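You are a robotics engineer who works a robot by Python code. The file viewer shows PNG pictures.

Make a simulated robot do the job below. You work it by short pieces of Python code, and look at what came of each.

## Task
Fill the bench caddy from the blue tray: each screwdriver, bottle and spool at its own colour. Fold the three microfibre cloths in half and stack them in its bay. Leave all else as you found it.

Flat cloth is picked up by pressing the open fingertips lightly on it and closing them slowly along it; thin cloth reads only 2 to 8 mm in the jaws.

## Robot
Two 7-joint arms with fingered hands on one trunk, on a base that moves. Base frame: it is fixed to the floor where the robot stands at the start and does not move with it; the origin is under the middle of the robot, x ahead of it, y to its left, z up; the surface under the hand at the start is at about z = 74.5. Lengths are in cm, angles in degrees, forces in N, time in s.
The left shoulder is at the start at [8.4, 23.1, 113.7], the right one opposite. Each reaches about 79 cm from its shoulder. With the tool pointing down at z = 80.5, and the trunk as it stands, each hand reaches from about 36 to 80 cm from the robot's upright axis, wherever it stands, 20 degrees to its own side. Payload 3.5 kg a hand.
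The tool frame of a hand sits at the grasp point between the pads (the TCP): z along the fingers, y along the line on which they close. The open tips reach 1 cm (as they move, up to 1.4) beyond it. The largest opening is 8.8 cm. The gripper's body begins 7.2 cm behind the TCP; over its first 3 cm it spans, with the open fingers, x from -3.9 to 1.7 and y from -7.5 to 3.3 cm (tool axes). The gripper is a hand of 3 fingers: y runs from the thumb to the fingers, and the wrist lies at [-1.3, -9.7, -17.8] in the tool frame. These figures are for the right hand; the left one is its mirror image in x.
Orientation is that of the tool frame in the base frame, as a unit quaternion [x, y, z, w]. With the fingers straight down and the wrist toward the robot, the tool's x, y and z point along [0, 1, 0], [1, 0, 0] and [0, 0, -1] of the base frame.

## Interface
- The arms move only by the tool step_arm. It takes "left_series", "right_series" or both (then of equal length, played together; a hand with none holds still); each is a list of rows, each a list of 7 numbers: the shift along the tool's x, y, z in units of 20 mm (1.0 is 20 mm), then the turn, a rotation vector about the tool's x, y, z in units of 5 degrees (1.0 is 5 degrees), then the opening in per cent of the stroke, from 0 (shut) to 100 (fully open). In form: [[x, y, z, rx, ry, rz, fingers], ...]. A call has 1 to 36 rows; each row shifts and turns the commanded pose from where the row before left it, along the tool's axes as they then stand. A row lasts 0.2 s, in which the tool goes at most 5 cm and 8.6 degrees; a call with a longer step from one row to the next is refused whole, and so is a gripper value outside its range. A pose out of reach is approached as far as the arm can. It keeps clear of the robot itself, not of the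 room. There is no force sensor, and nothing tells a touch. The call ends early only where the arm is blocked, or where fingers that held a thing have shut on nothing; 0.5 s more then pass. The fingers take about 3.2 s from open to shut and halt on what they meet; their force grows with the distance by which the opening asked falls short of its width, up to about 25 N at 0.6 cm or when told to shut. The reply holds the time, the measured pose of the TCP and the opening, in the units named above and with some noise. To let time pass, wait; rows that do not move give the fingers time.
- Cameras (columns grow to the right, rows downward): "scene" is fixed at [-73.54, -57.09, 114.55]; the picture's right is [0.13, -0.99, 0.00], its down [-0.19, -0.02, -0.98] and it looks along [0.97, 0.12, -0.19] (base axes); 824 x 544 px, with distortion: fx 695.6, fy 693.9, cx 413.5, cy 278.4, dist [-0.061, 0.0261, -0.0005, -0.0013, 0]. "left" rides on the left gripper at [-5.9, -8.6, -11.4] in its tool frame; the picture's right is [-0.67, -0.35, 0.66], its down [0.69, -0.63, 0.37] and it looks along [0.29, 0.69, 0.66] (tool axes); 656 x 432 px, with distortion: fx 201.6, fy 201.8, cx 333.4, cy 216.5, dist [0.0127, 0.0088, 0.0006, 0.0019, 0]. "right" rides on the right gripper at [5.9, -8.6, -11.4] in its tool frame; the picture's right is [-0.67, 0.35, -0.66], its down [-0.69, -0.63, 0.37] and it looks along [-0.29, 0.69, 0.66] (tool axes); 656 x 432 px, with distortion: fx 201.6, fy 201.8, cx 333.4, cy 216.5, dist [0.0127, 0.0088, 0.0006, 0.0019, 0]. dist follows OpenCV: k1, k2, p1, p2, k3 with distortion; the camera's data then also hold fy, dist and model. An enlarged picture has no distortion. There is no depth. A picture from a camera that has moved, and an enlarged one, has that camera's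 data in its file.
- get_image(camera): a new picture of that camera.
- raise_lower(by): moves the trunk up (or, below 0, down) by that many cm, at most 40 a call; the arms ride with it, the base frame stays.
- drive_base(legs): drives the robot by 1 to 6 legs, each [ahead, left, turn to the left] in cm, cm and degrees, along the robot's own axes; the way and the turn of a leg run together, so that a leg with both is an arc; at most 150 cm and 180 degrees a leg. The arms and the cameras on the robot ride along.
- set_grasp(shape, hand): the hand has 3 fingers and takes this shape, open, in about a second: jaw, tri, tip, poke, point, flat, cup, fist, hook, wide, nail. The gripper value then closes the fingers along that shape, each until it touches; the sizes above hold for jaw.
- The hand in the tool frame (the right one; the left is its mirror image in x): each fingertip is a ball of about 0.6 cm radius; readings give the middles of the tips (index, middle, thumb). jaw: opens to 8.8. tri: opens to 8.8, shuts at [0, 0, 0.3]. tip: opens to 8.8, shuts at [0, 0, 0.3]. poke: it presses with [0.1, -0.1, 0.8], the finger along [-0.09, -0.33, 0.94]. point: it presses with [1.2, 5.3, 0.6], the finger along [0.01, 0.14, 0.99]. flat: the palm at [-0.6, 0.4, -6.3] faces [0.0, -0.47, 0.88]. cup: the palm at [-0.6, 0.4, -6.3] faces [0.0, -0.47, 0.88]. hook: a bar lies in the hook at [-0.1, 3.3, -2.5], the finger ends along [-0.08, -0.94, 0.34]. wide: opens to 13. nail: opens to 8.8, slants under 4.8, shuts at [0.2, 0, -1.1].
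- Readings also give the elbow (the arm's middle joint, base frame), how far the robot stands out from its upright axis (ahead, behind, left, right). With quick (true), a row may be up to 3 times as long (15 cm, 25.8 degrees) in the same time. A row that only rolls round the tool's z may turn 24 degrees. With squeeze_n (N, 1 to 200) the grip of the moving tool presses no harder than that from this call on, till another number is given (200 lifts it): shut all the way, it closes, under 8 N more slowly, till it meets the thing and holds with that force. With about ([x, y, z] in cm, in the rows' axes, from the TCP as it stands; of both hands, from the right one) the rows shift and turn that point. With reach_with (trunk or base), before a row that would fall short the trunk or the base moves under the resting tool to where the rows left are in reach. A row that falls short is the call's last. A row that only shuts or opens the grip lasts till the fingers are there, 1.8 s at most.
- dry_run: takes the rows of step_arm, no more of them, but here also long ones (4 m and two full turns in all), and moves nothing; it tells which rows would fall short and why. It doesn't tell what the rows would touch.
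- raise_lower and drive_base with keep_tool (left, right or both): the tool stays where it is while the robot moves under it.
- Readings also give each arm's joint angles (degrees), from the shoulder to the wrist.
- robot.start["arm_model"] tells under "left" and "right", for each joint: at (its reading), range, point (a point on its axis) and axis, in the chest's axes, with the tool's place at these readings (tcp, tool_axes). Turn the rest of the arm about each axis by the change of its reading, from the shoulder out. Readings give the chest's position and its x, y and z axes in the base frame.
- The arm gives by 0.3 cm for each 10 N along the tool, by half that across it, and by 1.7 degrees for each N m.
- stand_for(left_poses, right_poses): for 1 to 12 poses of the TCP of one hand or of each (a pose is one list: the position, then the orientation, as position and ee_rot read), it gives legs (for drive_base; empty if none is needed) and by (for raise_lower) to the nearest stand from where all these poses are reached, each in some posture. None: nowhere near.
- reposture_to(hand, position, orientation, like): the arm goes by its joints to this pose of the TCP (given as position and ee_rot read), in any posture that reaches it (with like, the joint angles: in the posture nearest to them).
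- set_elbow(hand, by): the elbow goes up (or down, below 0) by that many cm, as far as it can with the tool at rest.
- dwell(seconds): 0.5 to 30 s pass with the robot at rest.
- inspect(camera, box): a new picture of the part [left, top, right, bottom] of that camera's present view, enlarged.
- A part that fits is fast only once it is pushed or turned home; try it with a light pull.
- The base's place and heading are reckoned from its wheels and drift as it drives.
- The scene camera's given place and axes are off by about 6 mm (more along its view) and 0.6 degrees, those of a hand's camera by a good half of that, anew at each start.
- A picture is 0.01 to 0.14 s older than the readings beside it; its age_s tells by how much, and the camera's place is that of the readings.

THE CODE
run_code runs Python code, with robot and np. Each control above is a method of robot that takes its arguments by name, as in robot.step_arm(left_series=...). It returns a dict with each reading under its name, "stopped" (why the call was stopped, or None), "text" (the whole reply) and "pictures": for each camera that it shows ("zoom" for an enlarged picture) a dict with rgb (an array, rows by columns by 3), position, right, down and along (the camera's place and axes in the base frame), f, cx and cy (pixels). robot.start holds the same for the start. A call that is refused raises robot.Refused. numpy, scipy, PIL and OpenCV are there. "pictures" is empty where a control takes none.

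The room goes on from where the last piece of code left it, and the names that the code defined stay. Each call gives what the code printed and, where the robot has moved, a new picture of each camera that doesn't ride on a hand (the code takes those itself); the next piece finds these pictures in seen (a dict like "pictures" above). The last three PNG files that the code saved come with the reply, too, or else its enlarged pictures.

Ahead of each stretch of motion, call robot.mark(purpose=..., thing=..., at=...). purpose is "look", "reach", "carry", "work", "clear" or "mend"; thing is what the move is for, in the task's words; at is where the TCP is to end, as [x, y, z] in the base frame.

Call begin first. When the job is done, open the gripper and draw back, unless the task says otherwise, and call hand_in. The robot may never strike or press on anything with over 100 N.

Request:
begin()

```text
The code runs in /workdir/runs/start0.
time: 0.0
left_position: [46.65, -3.41, 113.26]
left_ee_rot: [0.707, 0.707, -0.001, -0.001]
left_width: 8.77
left_shape: jaw
left_fingertips: [[-0.49, 4.89, 0.18], [0.87, 4.96, 0.31], [-0.01, -5.05, 0.04]]
left_joint angles: [125.9, 39.9, -73.6, 101.5, 120.0, -112.4, 126.1]
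left_elbow: [34.4, 26.6, 128.7]
right_position: [38.72, -41.76, 95.93]
right_ee_rot: [0.706, 0.708, 0.001, 0.001]
right_width: 8.76
right_shape: jaw
right_fingertips: [[0.45, 4.9, 0.22], [-0.87, 4.94, 0.36], [0.07, -4.93, 0.12]]
right_joint angles: [37.4, 134.1, -49.9, 133.5, 88.4, -23.6, 49.8]
right_elbow: [5.3, -47.5, 130.0]
trunk travel left (down, up): [-19.4, 26.0]
robot x, y, heading: [0.09, -0.14, 0.1]
stands out: [53.0, 23.0, 32.0, 55.0]
chest position: [2.69, -0.16, 111.57]
chest axes: [[0.9835, 0.0003, -0.1809], [0.0, 1.0, 0.0015], [0.1809, -0.0014, 0.9835]]
at 0 s; pictures: scene
```

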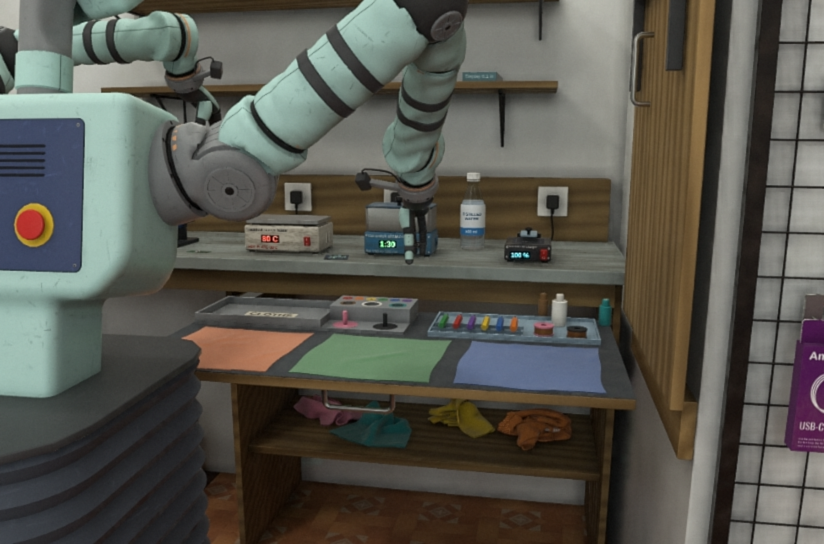

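```python
from PIL import Image
import json
print(robot.start.keys())
print(robot.start['arm_model'])
def save(p,name):
    Image.fromarray(p['rgb'].astype(np.uint8)).save(name)
r=robot.inspect(camera='scene',box=[180,275,430,400]); z1=r['pictures']['zoom']; save(z1,'z1.png'); print({k:v for k,v in z1.items() if k!='rgb'}, z1['rgb'].shape)
r=robot.inspect(camera='scene',box=[415,275,635,400]); z2=r['pictures']['zoom']; save(z2,'z2.png')
print({k:v for k,v in robot.start['pictures']['scene'].items() if k!='rgb'})
```

```text
dict_keys(['stopped', 'text', 'time', 'left_position', 'left_ee_rot', 'left_width', 'left_shape', 'left_fingertips', 'left_joint angles', 'left_elbow', 'right_position', 'right_ee_rot', 'right_width', 'right_shape', 'right_fingertips', 'right_joint angles', 'right_elbow', 'trunk travel left (down, up)', 'robot x, y, heading', 'stands out', 'chest position', 'chest axes', 'pictures', 'arm_model'])
{'left': {'at': [125.9, 39.89, -73.62, 101.52, 120.03, -112.44, 126.06], 'range': [[-66.0, 170.0], [-23.0, 147.0], [-147.0, 147.0], [2.0, 144.0], [-164.0, 164.0], [-164.0, 164.0], [-172.0, 172.0]], 'point': [[3.68, 17.46, 0.05], [5.29, 23.27, 3.07], [12.03, 25.16, 8.78], [28.13, 26.76, 22.6], [30.15, 17.65, 24.81], [29.81, -1.78, 25.52], [33.87, -1.78, 21.8]], 'axis': [[0.0006, -0.9558, -0.2942], [-0.5886, -0.2381, 0.7726], [-0.7456, -0.2095, -0.6326], [0.6528, -0.0389, -0.7565], [0.0177, 0.9992, -0.0362], [-0.8418, 0.509, -0.1797], [-0.7375, 0.0014, 0.6754]], 'slides': [False, False, False, False, False, False, False], 'tcp': [42.58, -3.08, 9.8], 'tool_axes': [[-0.0004, 1.0, -0.0025], [0.9832, 0.0008, 0.1825], [0.1825, -0.0023, -0.9832]]}, 'right': {'at': [37.36, 134.07, -49.88, 133.49, 88.44, -23.6, 49.75], 'range': [[-66.0, 170.0], [-23.0, 147.0], [-147.0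, 147.0], [2.0, 144.0], [-164.0, 164.0], [-164.0, 164.0], [-172.0, 172.0]], 'point': [[3.67, -17.14, 0.1], [4.88, -23.76, 0.51], [2.38, -30.49, 5.99], [-0.76, -47.27, 18.68], [8.38, -47.38, 15.79], [25.14, -42.71, 7.11], [29.2, -42.72, 3.41]], 'axis': [[-0.0011, -0.9549, 0.2969], [-0.7933, -0.1799, -0.5816], [-0.2762, -0.7449, 0.6073], [0.2571, 0.5515, 0.7935], [0.862, 0.2404, -0.4464], [0.8154, -0.5582, 0.1535], [0.739, -0.0018, -0.6737]], 'slides': [False, False, False, False, False, False, False], 'tcp': [37.94, -41.49, -8.58], 'tool_axes': [[-0.0009, 1.0, -0.0037], [0.9828, 0.0016, 0.1847], [0.1847, -0.0034, -0.9828]]}}
{'position': array([-73.54, -57.09, 114.55]), 'right': array([ 0.1273, -0.9919,  0.    ]), 'down': array([-0.1867, -0.024 , -0.9821]), 'along': array([ 0.9741,  0.125 , -0.1882]), 'f': 2277.3, 'cx': 769.7, 'cy': 75.8, 'age_s': 0.086} (543, 824, 3)
{'position': array([-73.54, -57.09, 114.55]), 'right': array([ 0.1273, -0.9919,  0.    ]), 'down': array([-0.1867, -0.024 , -0.9821]), 'along': array([ 0.9741,  0.125 , -0.1882]), 'f': 695.6, 'cx': 413.5, 'cy': 278.4, 'fy': 693.9, 'dist': array([-0.061 ,  0.0261, -0.0005, -0.0013,  0.    ]), 'model': 'radial', 'age_s': 0.086}
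at 0 s; pictures: z1.png, z2.png
```

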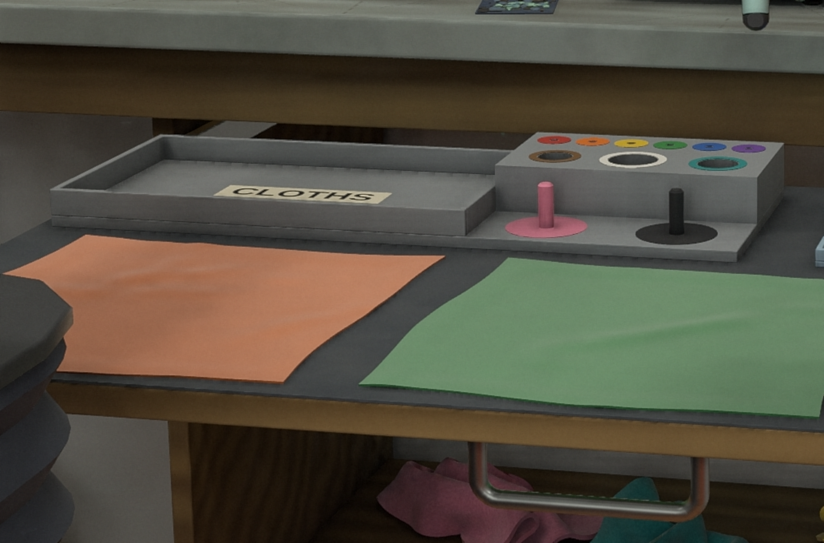

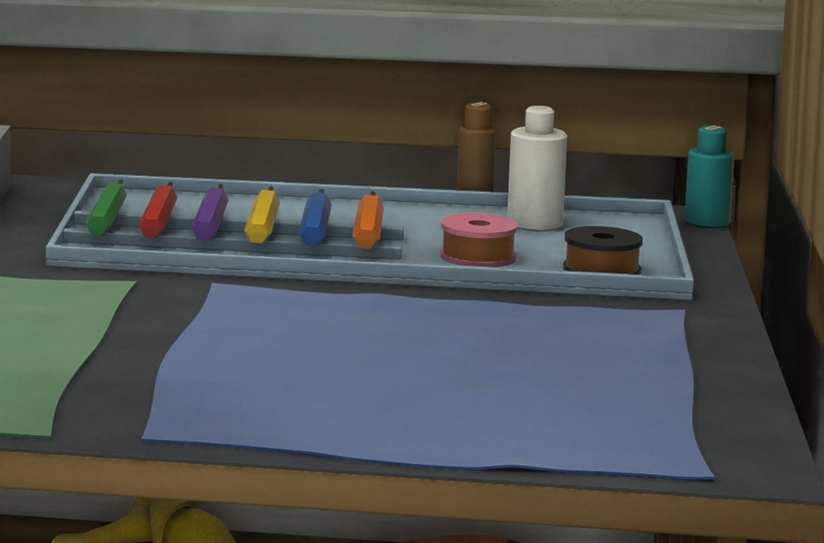

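```python
r=robot.get_image(camera='left'); L0=r['pictures']['left']; save(L0,'l.png'); print({k:v for k,v in L0.items() if k!='rgb'})
r=robot.get_image(camera='right'); R0=r['pictures']['right']; save(R0,'r.png'); print({k:v for k,v in R0.items() if k!='rgb'})
print(r['text'])
```

```text
{'position': array([ 37.99,  -9.35, 124.62]), 'right': array([-0.3469, -0.6708, -0.6555]), 'down': array([-0.6307,  0.6842, -0.3663]), 'along': array([ 0.6942,  0.2862, -0.6604]), 'f': 201.6, 'cx': 333.4, 'cy': 216.5, 'fy': 201.8, 'dist': array([0.0127, 0.0088, 0.0006, 0.0019, 0.    ]), 'model': 'radial', 'age_s': 0.05}
{'position': array([ 30.13, -35.98, 107.3 ]), 'right': array([ 0.3486, -0.668 ,  0.6575]), 'down': array([-0.6264, -0.6878, -0.3667]), 'along': array([ 0.6972, -0.2841, -0.6583]), 'f': 201.6, 'cx': 333.4, 'cy': 216.5, 'fy': 201.8, 'dist': array([0.0127, 0.0088, 0.0006, 0.0019, 0.    ]), 'model': 'radial', 'age_s': 0.047}
taken
at 0 s; pictures: l.png, r.png
```

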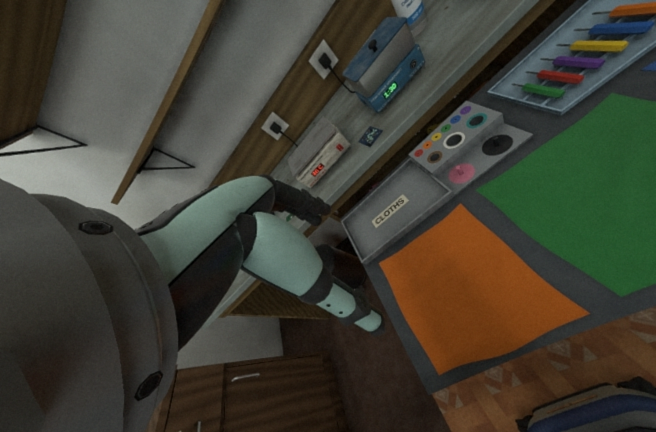

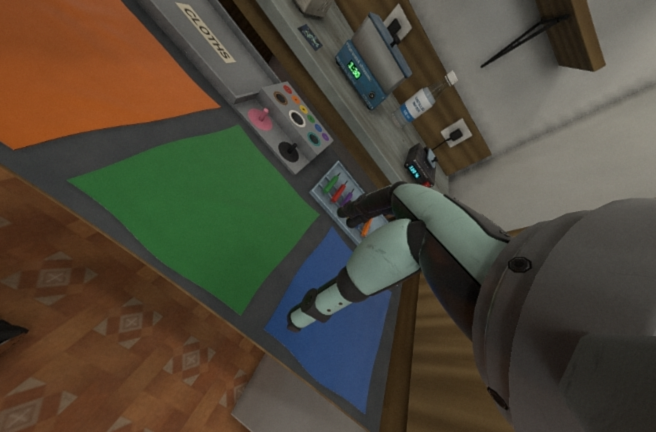

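```python
def zoom(cam,box,name=None):
    r=robot.inspect(camera=cam,box=box); z=r['pictures']['zoom']
    if name: save(z,name)
    return z
zs1=zoom('scene',[520,280,630,350],'z1.png')
zs2=zoom('scene',[420,295,530,350],'z2.png')
zs3=zoom('scene',[320,285,430,345],'z3.png')
for z in (zs1,zs2,zs3): print(z['rgb'].shape,z['f'],z['cx'],z['cy'])
```

```text
(543, 824, 3) 5142.5 -789.0 -1.9
(543, 824, 3) 5193.9 -48.9 -59.5
(543, 824, 3) 5201.9 700.1 -3.5
at 0 s; pictures: z1.png, z2.png, z3.png
```

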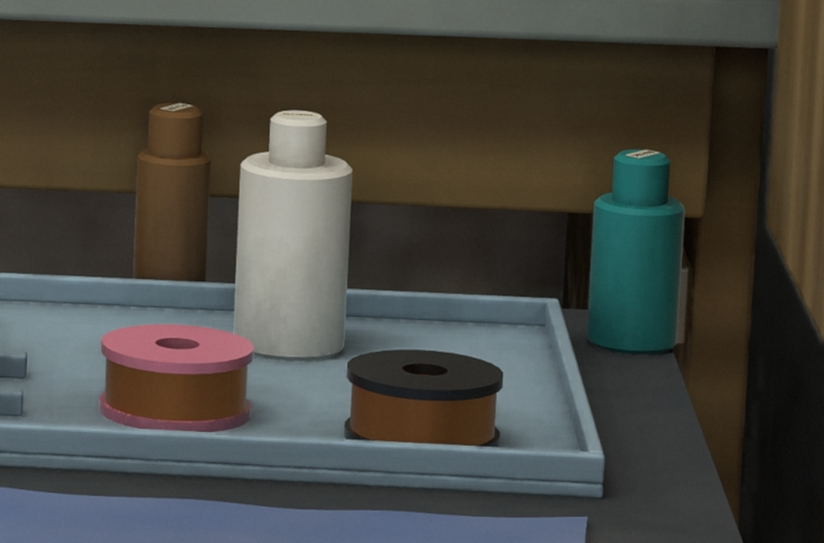

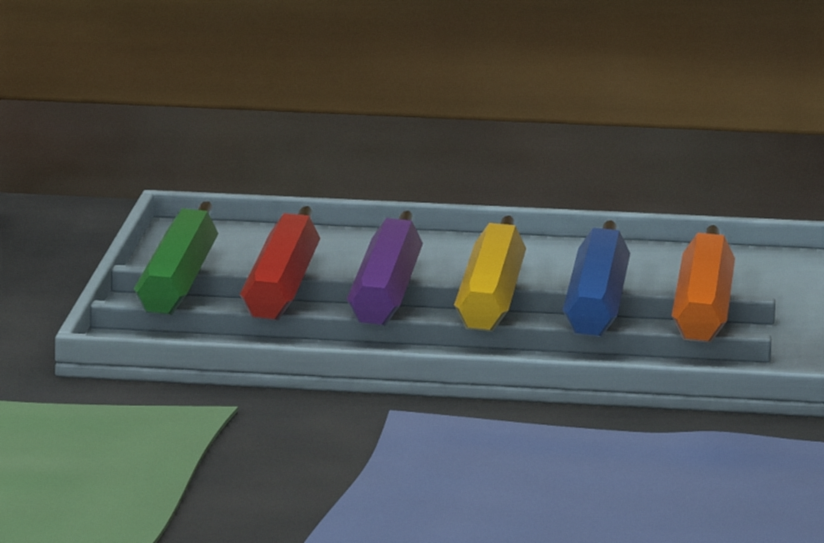

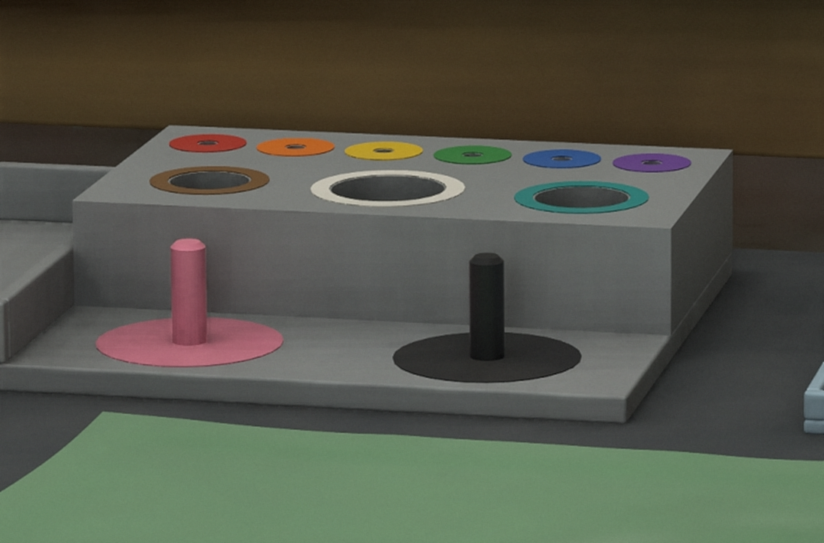

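```python
zl1=zoom('left',[400,90,540,200],'z1.png')
zl2=zoom('left',[480,0,656,120],'z2.png')
zl3=zoom('left',[330,150,480,270],'z3.png')
for z in (zl1,zl2,zl3): print(z['rgb'].shape,z['f'],z['cx'],z['cy'],z['along'])
```

```text
(437, 656, 3) 807.5 -206.8 502.0 [ 0.6942  0.2862 -0.6604]
(437, 656, 3) 743.2 -477.3 766.0 [ 0.6942  0.2862 -0.6604]
(437, 656, 3) 736.4 69.8 242.3 [ 0.6942  0.2862 -0.6604]
at 0 s; pictures: z1.png, z2.png, z3.png
```

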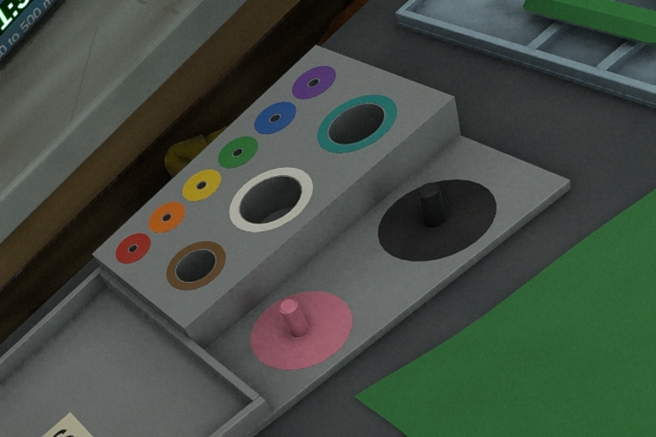

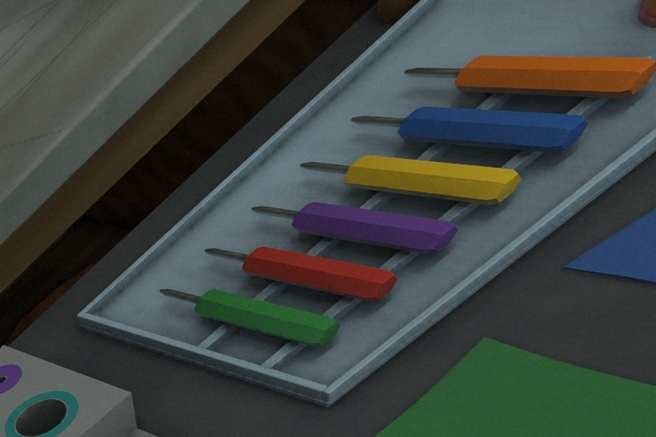

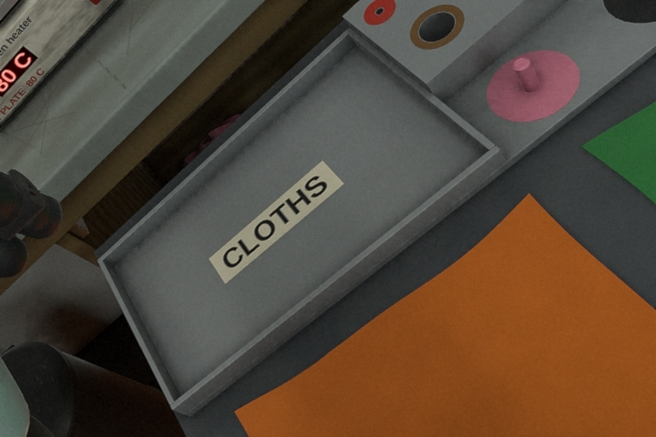

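```python
zr1=zoom('right',[230,75,350,180],'z1.png')
zr2=zoom('right',[295,150,405,245],'z2.png')
zs4=zoom('scene',[530,285,620,310],'z3.png')
for z in (zr1,zr2,zs4): print(z['rgb'].shape,z['f'],z['cx'],z['cy'],z['along'])
```

```text
(437, 656, 3) 848.2 510.4 590.5 [ 0.6972 -0.2841 -0.6583]
(437, 656, 3) 929.3 252.1 306.1 [ 0.6972 -0.2841 -0.6583]
(543, 824, 3) 6292.7 -1056.8 97.1 [ 0.9741  0.125  -0.1882]
at 0 s; pictures: z1.png, z2.png, z3.png
```

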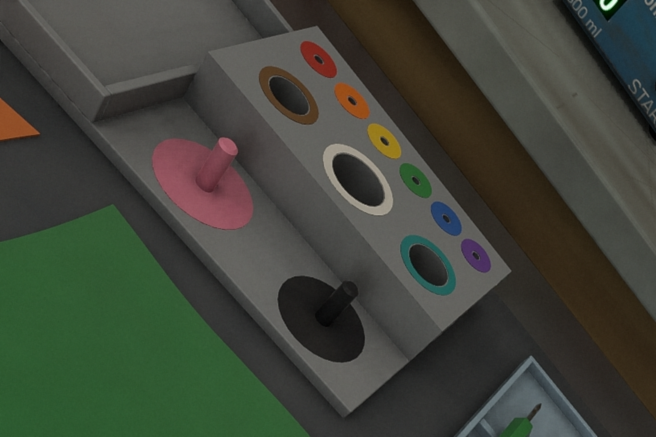

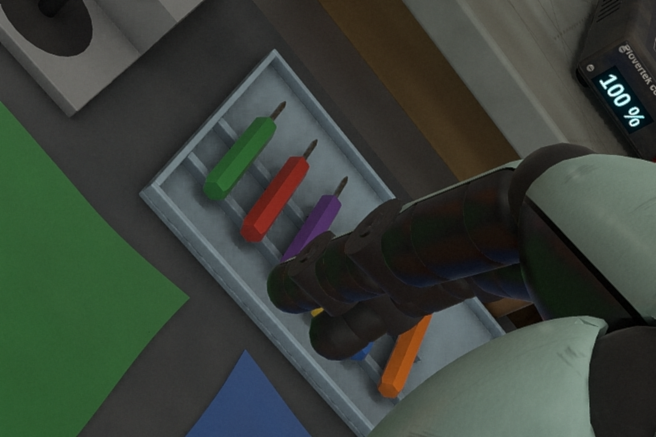

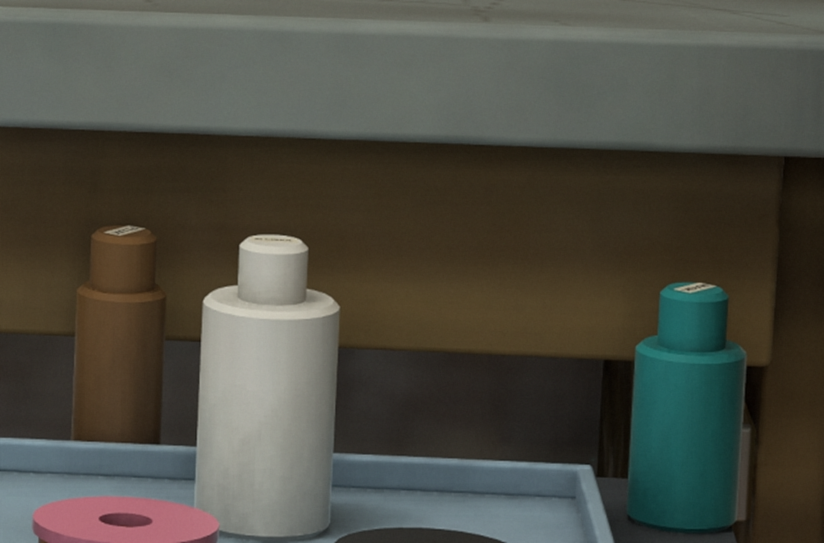

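```python
import cv2
from scipy.spatial.transform import Rotation as Rot
from scipy.optimize import least_squares
np.set_printoptions(precision=2,suppress=True,linewidth=160)
S0=robot.start['pictures']['scene']
def Kof(p): return np.array([[p['f'],0,p['cx']],[0,p.get('fy',p['f']),p['cy']],[0,0,1.]])
def Rof(p):
    R=np.array([p['right'],p['down'],p['along']],float).T
    u,s,vt=np.linalg.svd(R); return u@vt
def norm_xy(p,uv):
    d=p.get('dist',np.zeros(5))
    return cv2.undistortPoints(np.array([[uv]],float),Kof(p),np.array(d,float))[0,0]
def ray(p,uv):
    x=norm_xy(p,uv); d=Rof(p)@np.array([x[0],x[1],1]); return np.array(p['position'],float),d/np.linalg.norm(d)
def proj(p,X):
    X=np.atleast_2d(np.array(X,float)); Xc=(X-p['position'])@Rof(p)
    uv,_=cv2.projectPoints(Xc,np.zeros(3),np.zeros(3),Kof(p),np.array(p.get('dist',np.zeros(5)),float)); return uv[:,0]
def onz(p,uv,z):
    o,d=ray(p,uv); return o+d*(z-o[2])/d[2]
def tri(obs):
    A=np.zeros((3,3));b=np.zeros(3);rs=[]
    for p,uv in obs:
        o,d=ray(p,uv);M=np.eye(3)-np.outer(d,d);A+=M;b+=M@o;rs.append((o,M))
    X=np.linalg.solve(A,b); return X,np.array([np.linalg.norm(M@(X-o)) for o,M in rs])
OB={
'h_red':[(zs3,(208,143)),(zl1,(133,248)),(zr1,(318.5,59))],
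'h_orange':[(zs3,(296,147)),(zl1,(167,217.5)),(zr1,(352,101))],
'h_yellow':[(zs3,(383.5,150.5)),(zl1,(202,185)),(zr1,(384.5,141))],
'h_green':[(zs3,(472,154.5)),(zl1,(238,152.5)),(zr1,(415.5,180.5))],
'h_blue':[(zs3,(562,158.5)),(zl1,(275.5,118)),(zr1,(446,218.5))],
'h_purple':[(zs3,(651.5,162.5)),(zl1,(314,82.5)),(zr1,(475.5,256))],
'w_brown':[(zs3,(210,180)),(zl1,(196,265.5)),(zr1,(289,95))],
'w_white':[(zs3,(388,188)),(zl1,(271.5,199.5)),(zr1,(358,179.5))],
'w_teal':[(zs3,(581.5,197)),(zl1,(357,124)),(zr1,(428,265))],
'blk_fl':[(zs3,(74,201)),(zl1,(188,334)),(zr1,(208,52))],
'blk_fr':[(zs3,(671,228)),(zl1,(455,97)),(zr1,(443,331))],
'blk_br':[(zs3,(733,150)),(zl1,(317,45)),(zr1,(511,271))],
'blk_bl':[(zs3,(169,125)),(zl1,(94,255)),(zr1,(318,27))],
'base_fr':[(zs3,(626,401)),(zl1,(570,181)),(zr1,(346,416))],
'peg_pink':[(zs3,(188,242)),(zl1,(288,305)),(zr1,(228,146))],
'peg_black':[(zs3,(486,256)),(zl1,(429,190)),(zr1,(349,289))],
'tray_bl':[(zs2,(145,190)),(zl2,(78,315)),(zr2,(274,49))],
'tray_fl':[(zs2,(56,336)),(zl2,(329,393)),(zr2,(139,193))],
'g_far_r':[(zs2,(237,407)),(zl2,(485,338)),(zr2,(189,298))],
'b_far_l':[(zs2,(390,410)),(zl2,(564,267)),(zr2,(246,350))],
'g_far_l':[(zs3,(104,412)),(zl1,(356,397)),(zr1,(114,205))],
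'o_far_r':[(z1,(445,256)),(zl3,(529,193)),(zr1,(40,134))],
'tip_green':[(zl2,(160,291)),(zr2,(285,101))],
'tip_red':[(zl2,(205,251)),(zr2,(316,139))],
'tip_purple':[(zl2,(251,209)),(zr2,(347,177))],
'bay_fr':[(z1,(465,211)),(zl3,(499,150)),(zr1,(105,95))],
'bay_fl':[(z1,(51,189)),(zl3,(173,409))],
'bay_bl':[(z1,(160,135)),(zl3,(98,260))],
'o_far_l':[(z1,(85,236)),(zl3,(235,411))],
}
for k,v in OB.items():
    X,e=tri(v); print(k,X,e)
```

```text
h_red [ 79.29 -21.57  79.54] [0.81 0.62 0.28]
h_orange [ 79.19 -24.34  79.49] [0.83 0.63 0.27]
h_yellow [ 79.08 -27.1   79.48] [0.82 0.6  0.28]
h_green [ 78.97 -29.85  79.43] [0.85 0.59 0.3 ]
h_blue [ 78.88 -32.63  79.4 ] [0.86 0.57 0.32]
h_purple [ 78.78 -35.4   79.36] [0.87 0.54 0.35]
w_brown [ 74.45 -22.73  79.53] [0.79 0.63 0.25]
w_white [ 74.19 -28.16  79.48] [0.81 0.58 0.27]
w_teal [ 74.   -33.98  79.38] [0.84 0.56 0.31]
blk_fl [ 71.15 -19.35  79.55] [0.83 0.87 0.17]
blk_fr [ 70.76 -37.1   79.32] [0.81 0.57 0.26]
blk_br [ 80.97 -37.6   79.32] [0.89 0.52 0.37]
blk_bl [ 81.48 -19.87  79.57] [0.8  0.7  0.23]
base_fr [ 64.07 -36.73  75.98] [0.81 0.51 0.37]
peg_pink [ 67.87 -23.61  79.23] [0.75 0.62 0.28]
peg_black [ 67.43 -32.26  79.13] [0.83 0.59 0.31]
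tray_bl [ 80.74 -42.59  76.48] [0.9  0.46 0.44]
tray_fl [ 63.67 -41.69  76.36] [0.95 0.42 0.72]
g_far_r [ 61.3  -46.92  75.4 ] [0.78 0.46 0.33]
b_far_l [ 61.6  -51.04  75.35] [0.78 0.44 0.36]
g_far_l [ 62.71 -22.37  75.69] [0.65 0.66 0.15]
o_far_r [ 62.56 -18.3   75.7 ] [0.62 0.63 0.21]
tip_green [ 76.71 -44.52  76.82] [0.04 0.04]
tip_red [ 76.51 -47.45  76.85] [0.02 0.02]
tip_purple [ 76.48 -50.49  76.76] [0. 0.]
bay_fr [ 64.98 -18.94  78.03] [0.71 0.7  0.18]
bay_fl [65.67  9.2  78.88] [0.48 0.48]
bay_bl [82.    8.36 78.95] [0.55 0.55]
o_far_l [63.74  6.11 76.26] [0.44 0.44]
at 0 s; pictures: none, as the robot has not moved
```

```python
def camid(p):
    pos=np.array(p['position'])
    if pos[0]<-50: return 0
    return 1 if pos[1]>-20 else 2
def adj(p,d):
    q=dict(p); R=Rof(p); R2=R@Rot.from_rotvec(np.radians(d[3:])).as_matrix()
    q['position']=np.array(p['position'])+R@d[:3]; q['right'],q['down'],q['along']=R2.T
    return q
for k,v in OB.items():
    vv=[o for o in v if camid(o[0])>0]
    if len(vv)>1: print(k,*tri(vv))
names=list(OB)
X0=np.array([tri(OB[k])[0] for k in names])
def res(x):
    D=x[:18].reshape(3,6);X=x[18:].reshape(-1,3);r=[]
    for i,k in enumerate(names):
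        for p,uv in OB[k]:
            r+=list((proj(adj(p,D[camid(p)]),X[i])[0]-uv)/1.0)
    r+=list(D[0]/np.array([.6,.6,1.2,.5,.5,.5]))+list(D[1]/np.array([.25,.25,.3,.25,.25,.25]))+list(D[2]/np.array([.25,.25,.3,.25,.25,.25]))
    top=[i for i,k in enumerate(names) if k[:2] in('h_','w_','bl')]
    r+=list((X[top,2]-X[top,2].mean())/0.03)
    return np.array(r)
s=least_squares(res,np.r_[np.zeros(18),X0.ravel()],loss='soft_l1')
D0=s.x[:18].reshape(3,6);print(D0, np.sqrt(np.mean(s.fun**2)))
P={k:x for k,x in zip(names,s.x[18:].reshape(-1,3))}
for k in P: print(k,P[k])
```

```text
h_red [ 79.79 -21.23  78.81] [0.14 0.14]
h_orange [ 79.65 -24.03  78.78] [0.15 0.15]
h_yellow [ 79.47 -26.83  78.83] [0.13 0.13]
h_green [ 79.33 -29.6   78.8 ] [0.12 0.12]
h_blue [ 79.14 -32.38  78.84] [0.1 0.1]
h_purple [ 79.01 -35.17  78.81] [0.07 0.07]
w_brown [ 74.9  -22.41  78.8 ] [0.15 0.15]
w_white [ 74.51 -27.89  78.86] [0.12 0.12]
w_teal [ 74.22 -33.74  78.84] [0.1 0.1]
blk_fl [ 71.66 -18.95  78.7 ] [0.38 0.38]
blk_fr [ 70.91 -36.88  78.84] [0.13 0.13]
blk_br [ 81.08 -37.33  78.88] [0.06 0.06]
blk_bl [ 82.09 -19.51  78.77] [0.23 0.23]
base_fr [ 64.35 -36.56  75.25] [0.01 0.01]
peg_pink [ 68.34 -23.32  78.38] [0.14 0.14]
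peg_black [ 67.78 -32.05  78.39] [0.1 0.1]
tray_bl [ 80.73 -42.28  76.13] [0. 0.]
tray_fl [ 64.06 -41.62  75.4 ] [0.25 0.25]
g_far_r [ 61.2  -46.6   75.19] [0.07 0.07]
b_far_l [ 61.43 -50.64  75.25] [0.06 0.06]
g_far_l [ 63.06 -22.07  74.89] [0.25 0.25]
o_far_r [ 62.98 -17.95  74.81] [0.21 0.21]
tip_green [ 76.71 -44.52  76.82] [0.04 0.04]
tip_red [ 76.51 -47.45  76.85] [0.02 0.02]
tip_purple [ 76.48 -50.49  76.76] [0. 0.]
bay_fr [ 65.4  -18.57  77.2 ] [0.25 0.25]
[[-0.03  0.51 -0.41 -0.26 -0.29 -0.23]
 [ 0.05 -0.26  0.09 -0.13 -0.09  0.11]
 [-0.09 -0.06 -0.37 -0.29  0.04 -0.3 ]] 1.2038803209813127
h_red [ 79.97 -21.17  78.53]
h_orange [ 79.81 -23.99  78.53]
h_yellow [ 79.68 -26.78  78.54]
h_green [ 79.52 -29.57  78.53]
h_blue [ 79.38 -32.38  78.53]
h_purple [ 79.23 -35.18  78.53]
w_brown [ 75.06 -22.36  78.53]
w_white [ 74.73 -27.87  78.54]
w_teal [ 74.46 -33.76  78.53]
blk_fl [ 71.85 -18.99  78.52]
blk_fr [ 71.13 -36.91  78.52]
blk_br [ 81.4  -37.4   78.53]
blk_bl [ 82.21 -19.42  78.53]
base_fr [ 64.49 -36.57  75.11]
peg_pink [ 68.37 -23.25  78.25]
peg_black [ 67.87 -32.03  78.26]
tray_bl [ 81.14 -42.45  75.7 ]
tray_fl [ 64.21 -41.63  75.63]
g_far_r [ 61.55 -46.88  74.6 ]
b_far_l [ 61.82 -51.01  74.61]
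g_far_l [ 63.17 -22.01  74.59]
o_far_r [ 63.05 -17.88  74.55]
tip_green [ 77.06 -44.67  76.42]
tip_red [ 76.88 -47.64  76.44]
tip_purple [ 76.89 -50.73  76.32]
bay_fr [ 65.51 -18.52  76.95]
bay_fl [66.81 10.38 77.05]
bay_bl [83.77  9.66 77.03]
o_far_l [64.68  7.12 74.48]
at 0 s; pictures: none, as the robot has not moved
```

```python
def A0(p): return adj(p,D0[camid(p)])
def ortho(p,z,x0,x1,y0,y1,s=10):
    xs=np.arange(x1,x0,-1/s); ys=np.arange(y1,y0,-1/s)
    XX,YY=np.meshgrid(xs,ys,indexing='ij'); Q=np.c_[XX.ravel(),YY.ravel(),np.full(XX.size,z)]
    Xc=(Q-p['position'])@Rof(p); x=Xc[:,0]/Xc[:,2]; y=Xc[:,1]/Xc[:,2]
    k1,k2,p1,p2,k3=p.get('dist',np.zeros(5)); r2=x*x+y*y; f=1+k1*r2+k2*r2*r2
    u=(x*f+2*p1*x*y+p2*(r2+2*x*x))*p['f']+p['cx']; v=(y*f+p1*(r2+2*y*y)+2*p2*x*y)*p.get('fy',p['f'])+p['cy']
    u[Xc[:,2]<=0]=-1
    im=cv2.remap(p['rgb'].astype(np.uint8),u.reshape(XX.shape).astype(np.float32),v.reshape(XX.shape).astype(np.float32),cv2.INTER_LINEAR)
    return im
def grid(im,x0,x1,y0,y1,s=10,step=10):
    im=im.copy()
    for x in range(int(np.ceil(x0/step)*step),int(x1)+1,step):
        r=int(round((x1-x)*s)); cv2.line(im,(0,r),(im.shape[1],r),(255,255,255),1); cv2.putText(im,str(x),(2,r-2),0,0.4,(255,255,0),1)
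    for y in range(int(np.ceil(y0/step)*step),int(y1)+1,step):
        c=int(round((y1-y)*s)); cv2.line(im,(c,0),(c,im.shape[0]),(255,255,255),1); cv2.putText(im,str(y),(c+2,12),0,0.4,(255,255,0),1)
    return im
def gam(im,g=0.7): return (255*(im/255.)**g).astype(np.uint8)
for n,p in (('a',S0),('b',L0),('c',R0)):
    Image.fromarray(grid(gam(ortho(A0(p),74.55,25,95,-95,20,9)),25,95,-95,20,9)).save(n+'.png')
print('blue',[onz(A0(z2),uv,74.6) for uv in [(212,283),(685,310),(714,477),(142,439)]])
print('green',[onz(A0(z1),uv,74.6) for uv in [(509,258),(360,383),(816,416)]])
print('orange',[onz(A0(z1),uv,74.6) for uv in [(85,236),(445,256),(284,381)]])
print('teal base front',onz(A0(zs1),(631,352),74.5),'white',onz(A0(zs1),(288,360),74.9),'pink',onz(A0(zs1),(175,430),74.9))
```

```text
blue [array([ 61.78, -50.99,  74.6 ]), array([ 60.29, -75.91,  74.6 ]), array([ 35.03, -73.99,  74.6 ]), array([ 36.35, -49.14,  74.6 ])]
green [array([ 63.05, -22.05,  74.6 ]), array([ 37.97, -20.19,  74.6 ]), array([ 36.26, -44.84,  74.6 ])]
orange [array([64.25,  6.95, 74.6 ]), array([ 62.92, -17.88,  74.6 ]), array([ 37.71, -16.08,  74.6 ])]
teal base front [ 78.11 -79.39  74.5 ] white [ 74.2  -69.09  74.9 ] pink [ 66.16 -65.45  74.9 ]
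at 0 s; pictures: a.png, b.png, c.png
```

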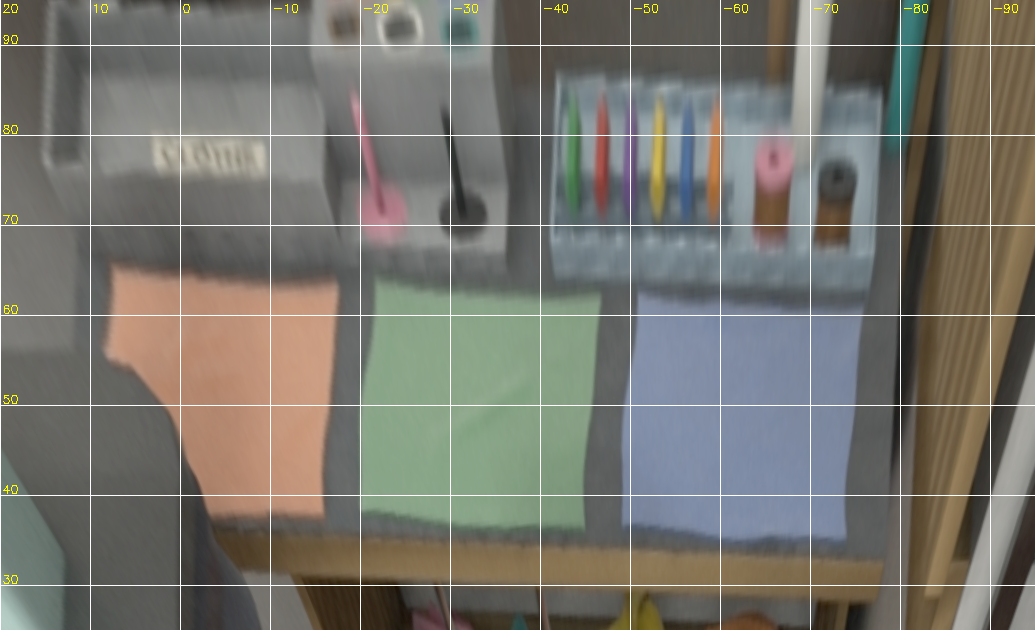

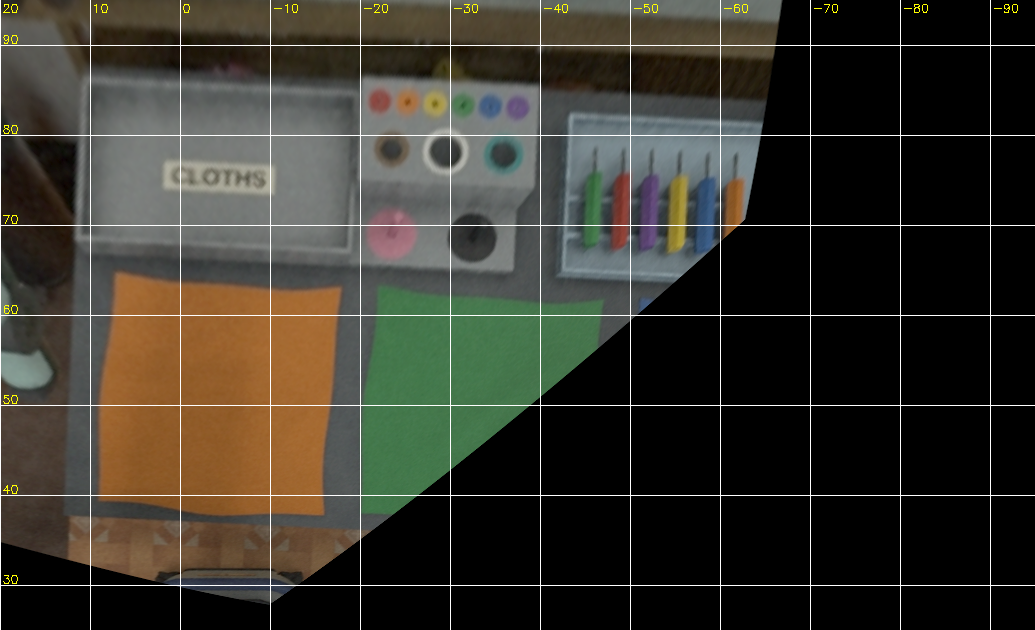

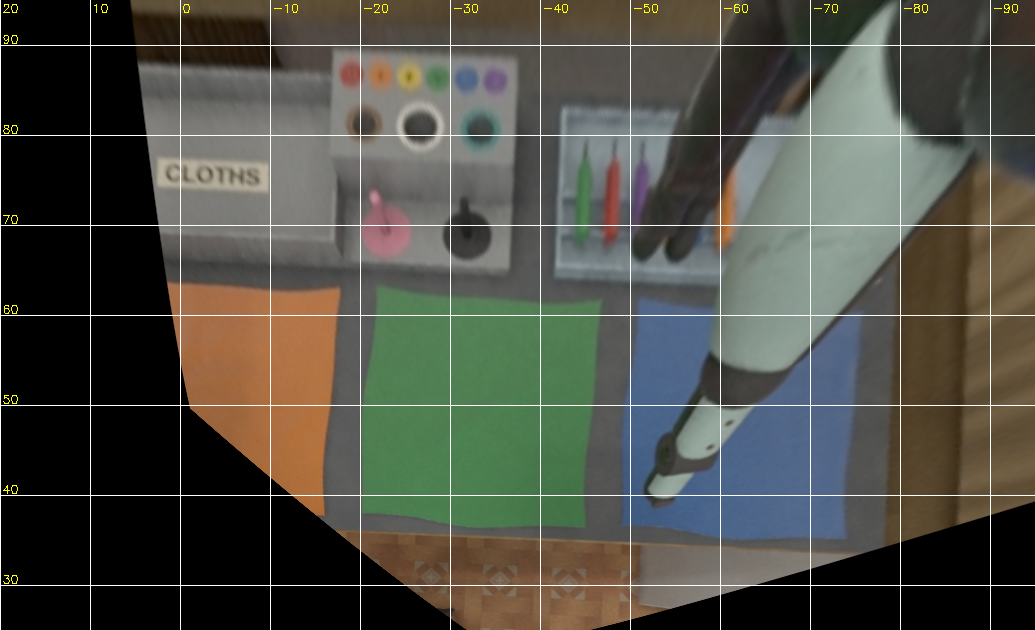

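```python
za=zoom('scene',[540,0,824,480],'z1.png')
zb=zoom('right',[330,130,520,432]); Image.fromarray(gam(zb['rgb'])).save('z2.png')
zc=zoom('left',[330,0,600,200]); Image.fromarray(gam(zc['rgb'])).save('z3.png')
```

```text
at 0 s; pictures: z1.png, z2.png, z3.png
```

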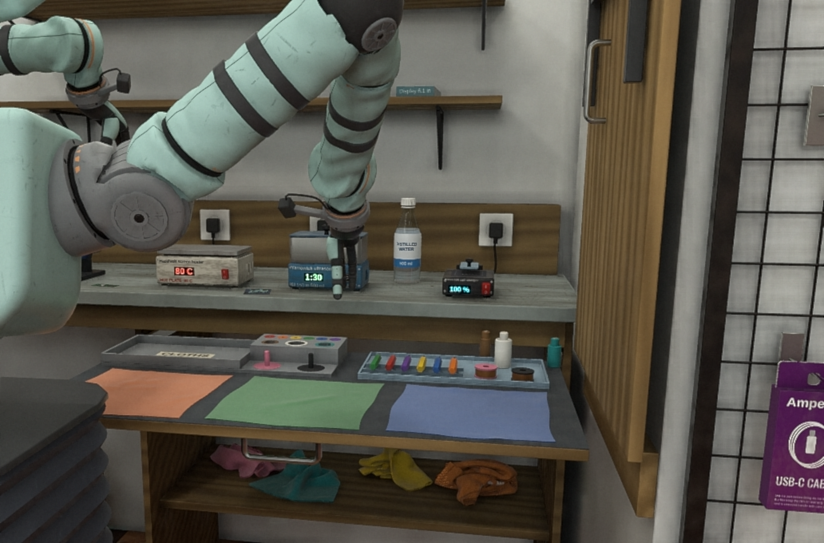

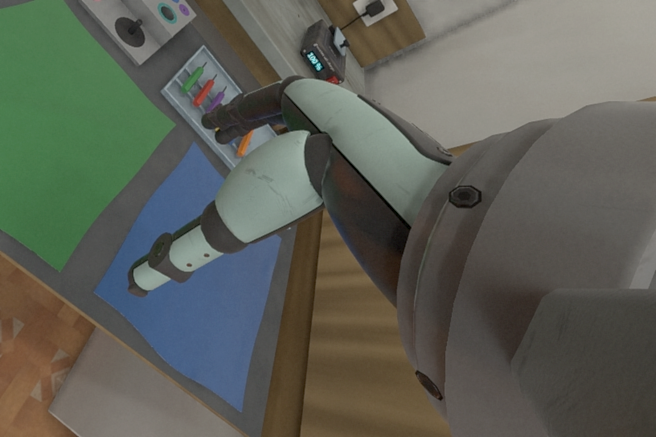

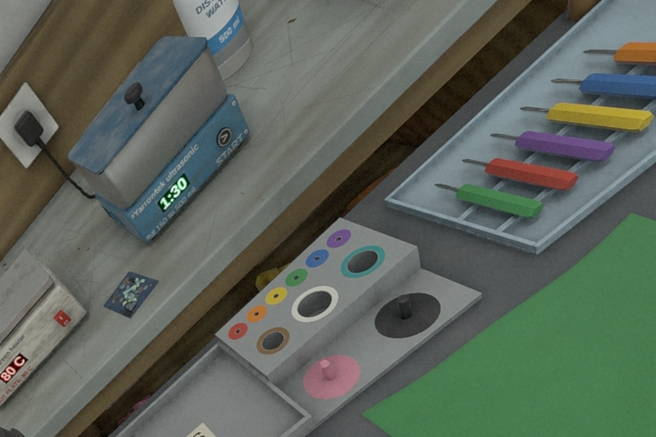

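```python
def lplane(p,a,b):
    o,d1=ray(p,a);_,d2=ray(p,b);n=np.cross(d1,d2);n/=np.linalg.norm(n);return n,n@o
def line_at_y(pl1,pl2,y):
    return np.linalg.solve(np.array([pl1[0],pl2[0],[0,1,0]]),[pl1[1],pl2[1],y])
Image.fromarray(gam(zl2['rgb'],0.6)).resize((1312,874)).save('a.png')
a=lplane(A0(zs4),(0,127),(824,157)); 
for bb in [((0,213),(243,0)),((0,262),(306,0))]:
    b=lplane(A0(zl2),*bb); print([line_at_y(a,b,y) for y in (-20,-50,-80)])
zd=zoom('scene',[590,200,720,480],'z1.png')
Image.fromarray(gam(R0['rgb'],0.6)).resize((1312,864)).save('b.png')
```

```text
[array([ 92.72, -20.  ,  81.43]), array([ 85.61, -50.  ,  82.6 ]), array([ 78.5 , -80.  ,  83.77])]
[array([ 86.97, -20.  ,  82.57]), array([ 80.35, -50.  ,  83.64]), array([ 73.74, -80.  ,  84.72])]
at 0 s; pictures: a.png, z1.png, b.png
```

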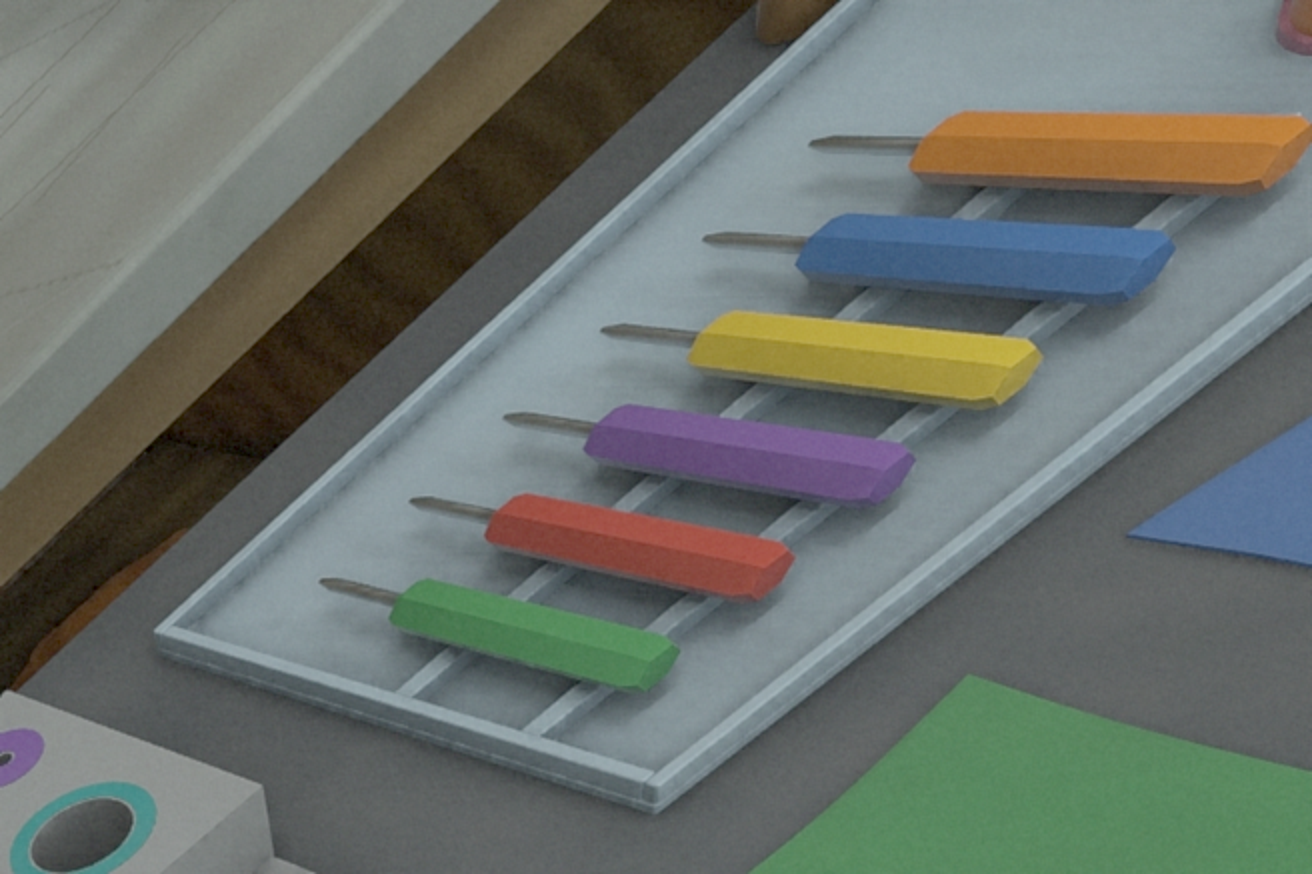

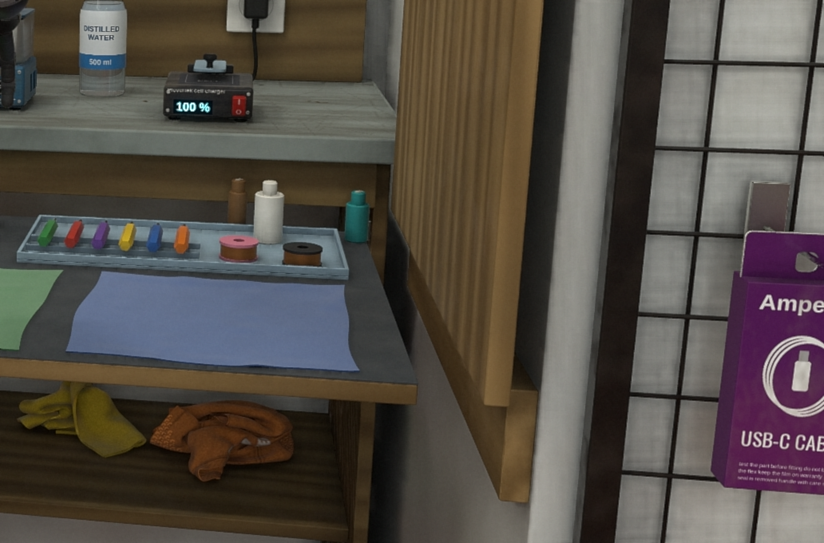

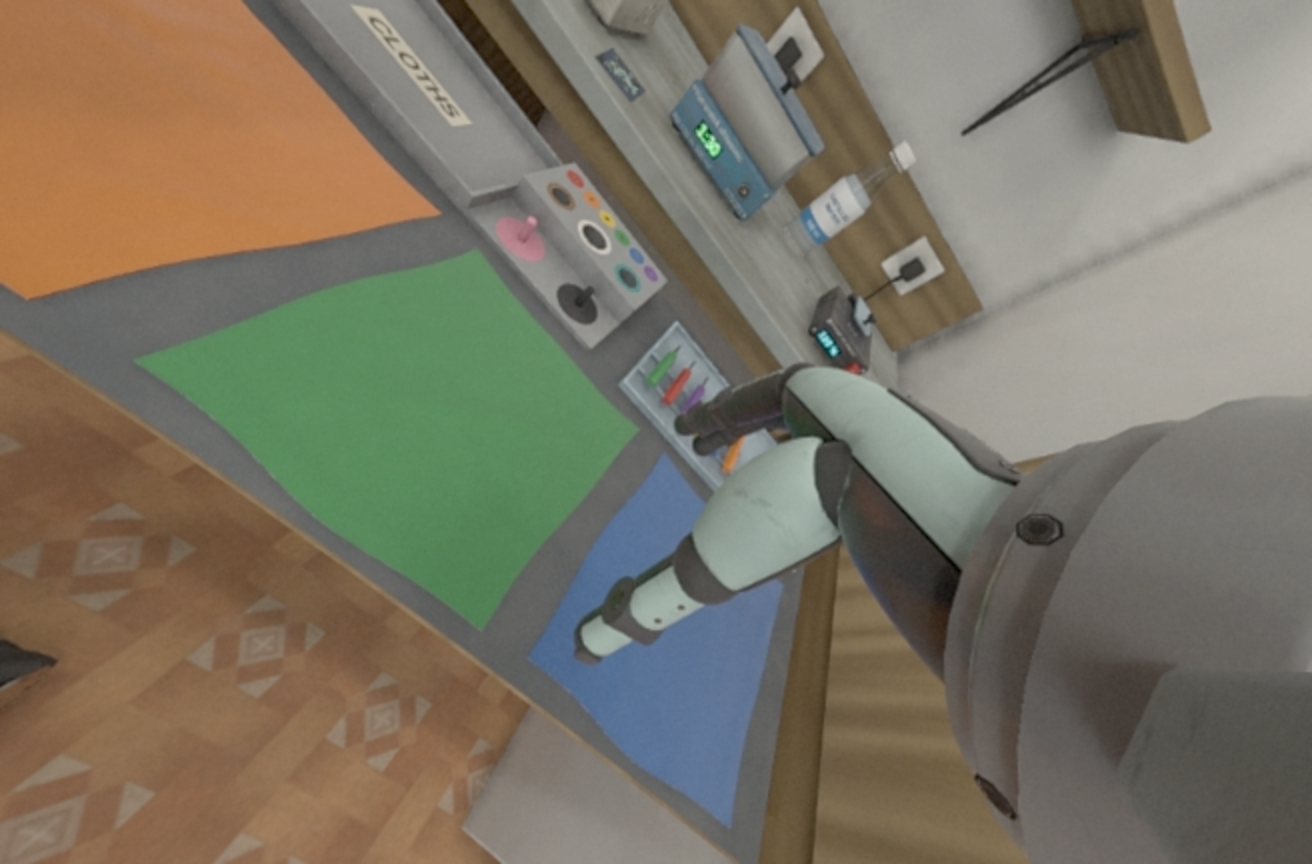

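```python
a=lplane(A0(zs4),(0,127),(824,157)); b=lplane(A0(zl2),(0,246),(250,0)); print('slab bottom',[line_at_y(a,b,y) for y in (-20,-50,-80)])
a=lplane(A0(zs4),(0,15),(824,42)); b=lplane(A0(zl2),(0,200),(215,0)); print('slab top',[line_at_y(a,b,y) for y in (-20,-50,-80)])
def line_at_x(pl1,pl2,x):
    return np.linalg.solve(np.array([pl1[0],pl2[0],[1,0,0]]),[pl1[1],pl2[1],x])
# panel bottom edge
a=lplane(A0(zd),(394,222),(484,404)); b=lplane(A0(R0),(419,272),(407,430)); print('panel bottom',[line_at_x(a,b,x) for x in (20,40,60,80)])
print('table right edge',onz(A0(zd),(416,385),74.5),onz(A0(zs1),(742,542),74.5),onz(A0(zs1),(675,355),74.5), 'back',onz(A0(zs1),(575,310),74.5))
print('table back', onz(A0(zl2),(377,5),74.5),onz(A0(zl2),(20,340),74.5))
print('brown base',onz(A0(zl2),(387,22),74.5),onz(A0(zl2),(379,17),74.5))
# handle of panel
for uv in [(484,404),(394,222)]:
    o,d=ray(A0(zd),uv); print([o+d*(x-o[0])/d[0] for x in (20,30,40,60,80)])
for uv in [(632,35),(632,103),(652,35),(650,103)]:
    o,d=ray(A0(S0),uv); print(uv,[o+d*(x-o[0])/d[0] for x in (30,40,60,80)])
```

```text
slab bottom [array([ 85.18, -20.  ,  82.92]), array([ 83.6, -50. ,  83. ]), array([ 82.02, -80.  ,  83.08])]
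slab top [array([ 87.44, -20.  ,  85.35]), array([ 82.66, -50.  ,  86.01]), array([ 77.89, -80.  ,  86.68])]
panel bottom [array([ 20.  , -80.31,  78.38]), array([ 40.  , -81.33,  78.08]), array([ 60.  , -82.36,  77.77]), array([ 80.  , -83.39,  77.47])]
table right edge [ 32.54 -78.18  74.5 ] [ 58.92 -79.67  74.5 ] [ 77.95 -80.64  74.5 ] back [ 82.96 -78.36  74.5 ]
table back [ 83.4  -66.29  74.5 ] [ 84.47 -40.53  74.5 ]
brown base [ 81.77 -65.06  74.5 ] [ 82.54 -65.44  74.5 ]
[array([ 20.  , -80.52,  77.98]), array([ 30.  , -83.01,  74.14]), array([ 40.  , -85.5 ,  70.29]), array([ 60.  , -90.47,  62.61]), array([ 80.  , -95.45,  54.92])]
[array([ 20.  , -73.44,  91.23]), array([ 30.  , -75.17,  88.79]), array([ 40.  , -76.91,  86.36]), array([ 60.  , -80.37,  81.49]), array([ 80.  , -83.84,  76.62])]
(632, 35) [array([ 30.  , -74.01, 129.2 ]), array([ 40.  , -75.63, 130.64]), array([ 60.  , -78.87, 133.54]), array([ 80.  , -82.12, 136.44])]
(632, 103) [array([ 30.  , -74.49, 119.86]), array([ 40.  , -76.16, 120.42]), array([ 60.  , -79.5 , 121.52]), array([ 80.  , -82.83, 122.62])]
(652, 35) [array([ 30.  , -76.74, 129.18]), array([ 40.  , -78.63, 130.63]), array([ 60.  , -82.4 , 133.53]), array([ 80.  , -86.17, 136.42])]
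(650, 103) [array([ 30.  , -76.99, 119.88]), array([ 40.  , -78.9 , 120.43]), array([ 60.  , -82.72, 121.53]), array([ 80.  , -86.54, 122.64])]
at 0 s; pictures: none, as the robot has not moved
```

```python
ze=zoom('left',[440,290,656,432]); Image.fromarray(gam(ze['rgb'],0.6)).save('z1.png')
zf=zoom('scene',[0,250,420,544]); Image.fromarray(gam(zf['rgb'],0.7)).save('z2.png')
TH=np.radians(-3.0); U=np.array([np.cos(TH),np.sin(TH),0]); V=np.array([-np.sin(TH),np.cos(TH),0]); Z=np.array([0,0,1.])
def Ryz(y,z):
    z=np.array(z,float);z/=np.linalg.norm(z);y=np.array(y,float);y=y-z*(y@z);y/=np.linalg.norm(y);return np.array([np.cross(y,z),y,z]).T
def pose(p,R): return [float(a) for a in p]+[float(a) for a in Rot.from_matrix(R).as_quat()]
s45=np.sqrt(.5)
Rp=Ryz(V,U*s45-Z*s45); Ri=Ryz(U,V*s45-Z*s45)
r=robot.stand_for(right_poses=[pose([70,-44,76.5],Rp),pose([69,-59,76.5],Rp),pose([80,-21,84],Ri),pose([79,-35,84],Ri)]);print(r['text'])
r=robot.stand_for(right_poses=[pose([80,-79,80],Ryz(V,U*s45-Z*s45)),pose([82,-66,80],Rp)]);print(r['text'])
r=robot.stand_for(right_poses=[pose([80,-79,80],Ryz(U,U*.3-Z))]);print(r['text'])
```

```text
legs: [[15.0, -7.5, 0.0]]
by: -10.0
legs: [[22.5, -30.0, 0.0]]
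by: -10.0
legs: [[22.5, -22.5, 0.0]]
by: -10.0
at 0 s; pictures: scene, z1.png, z2.png
```

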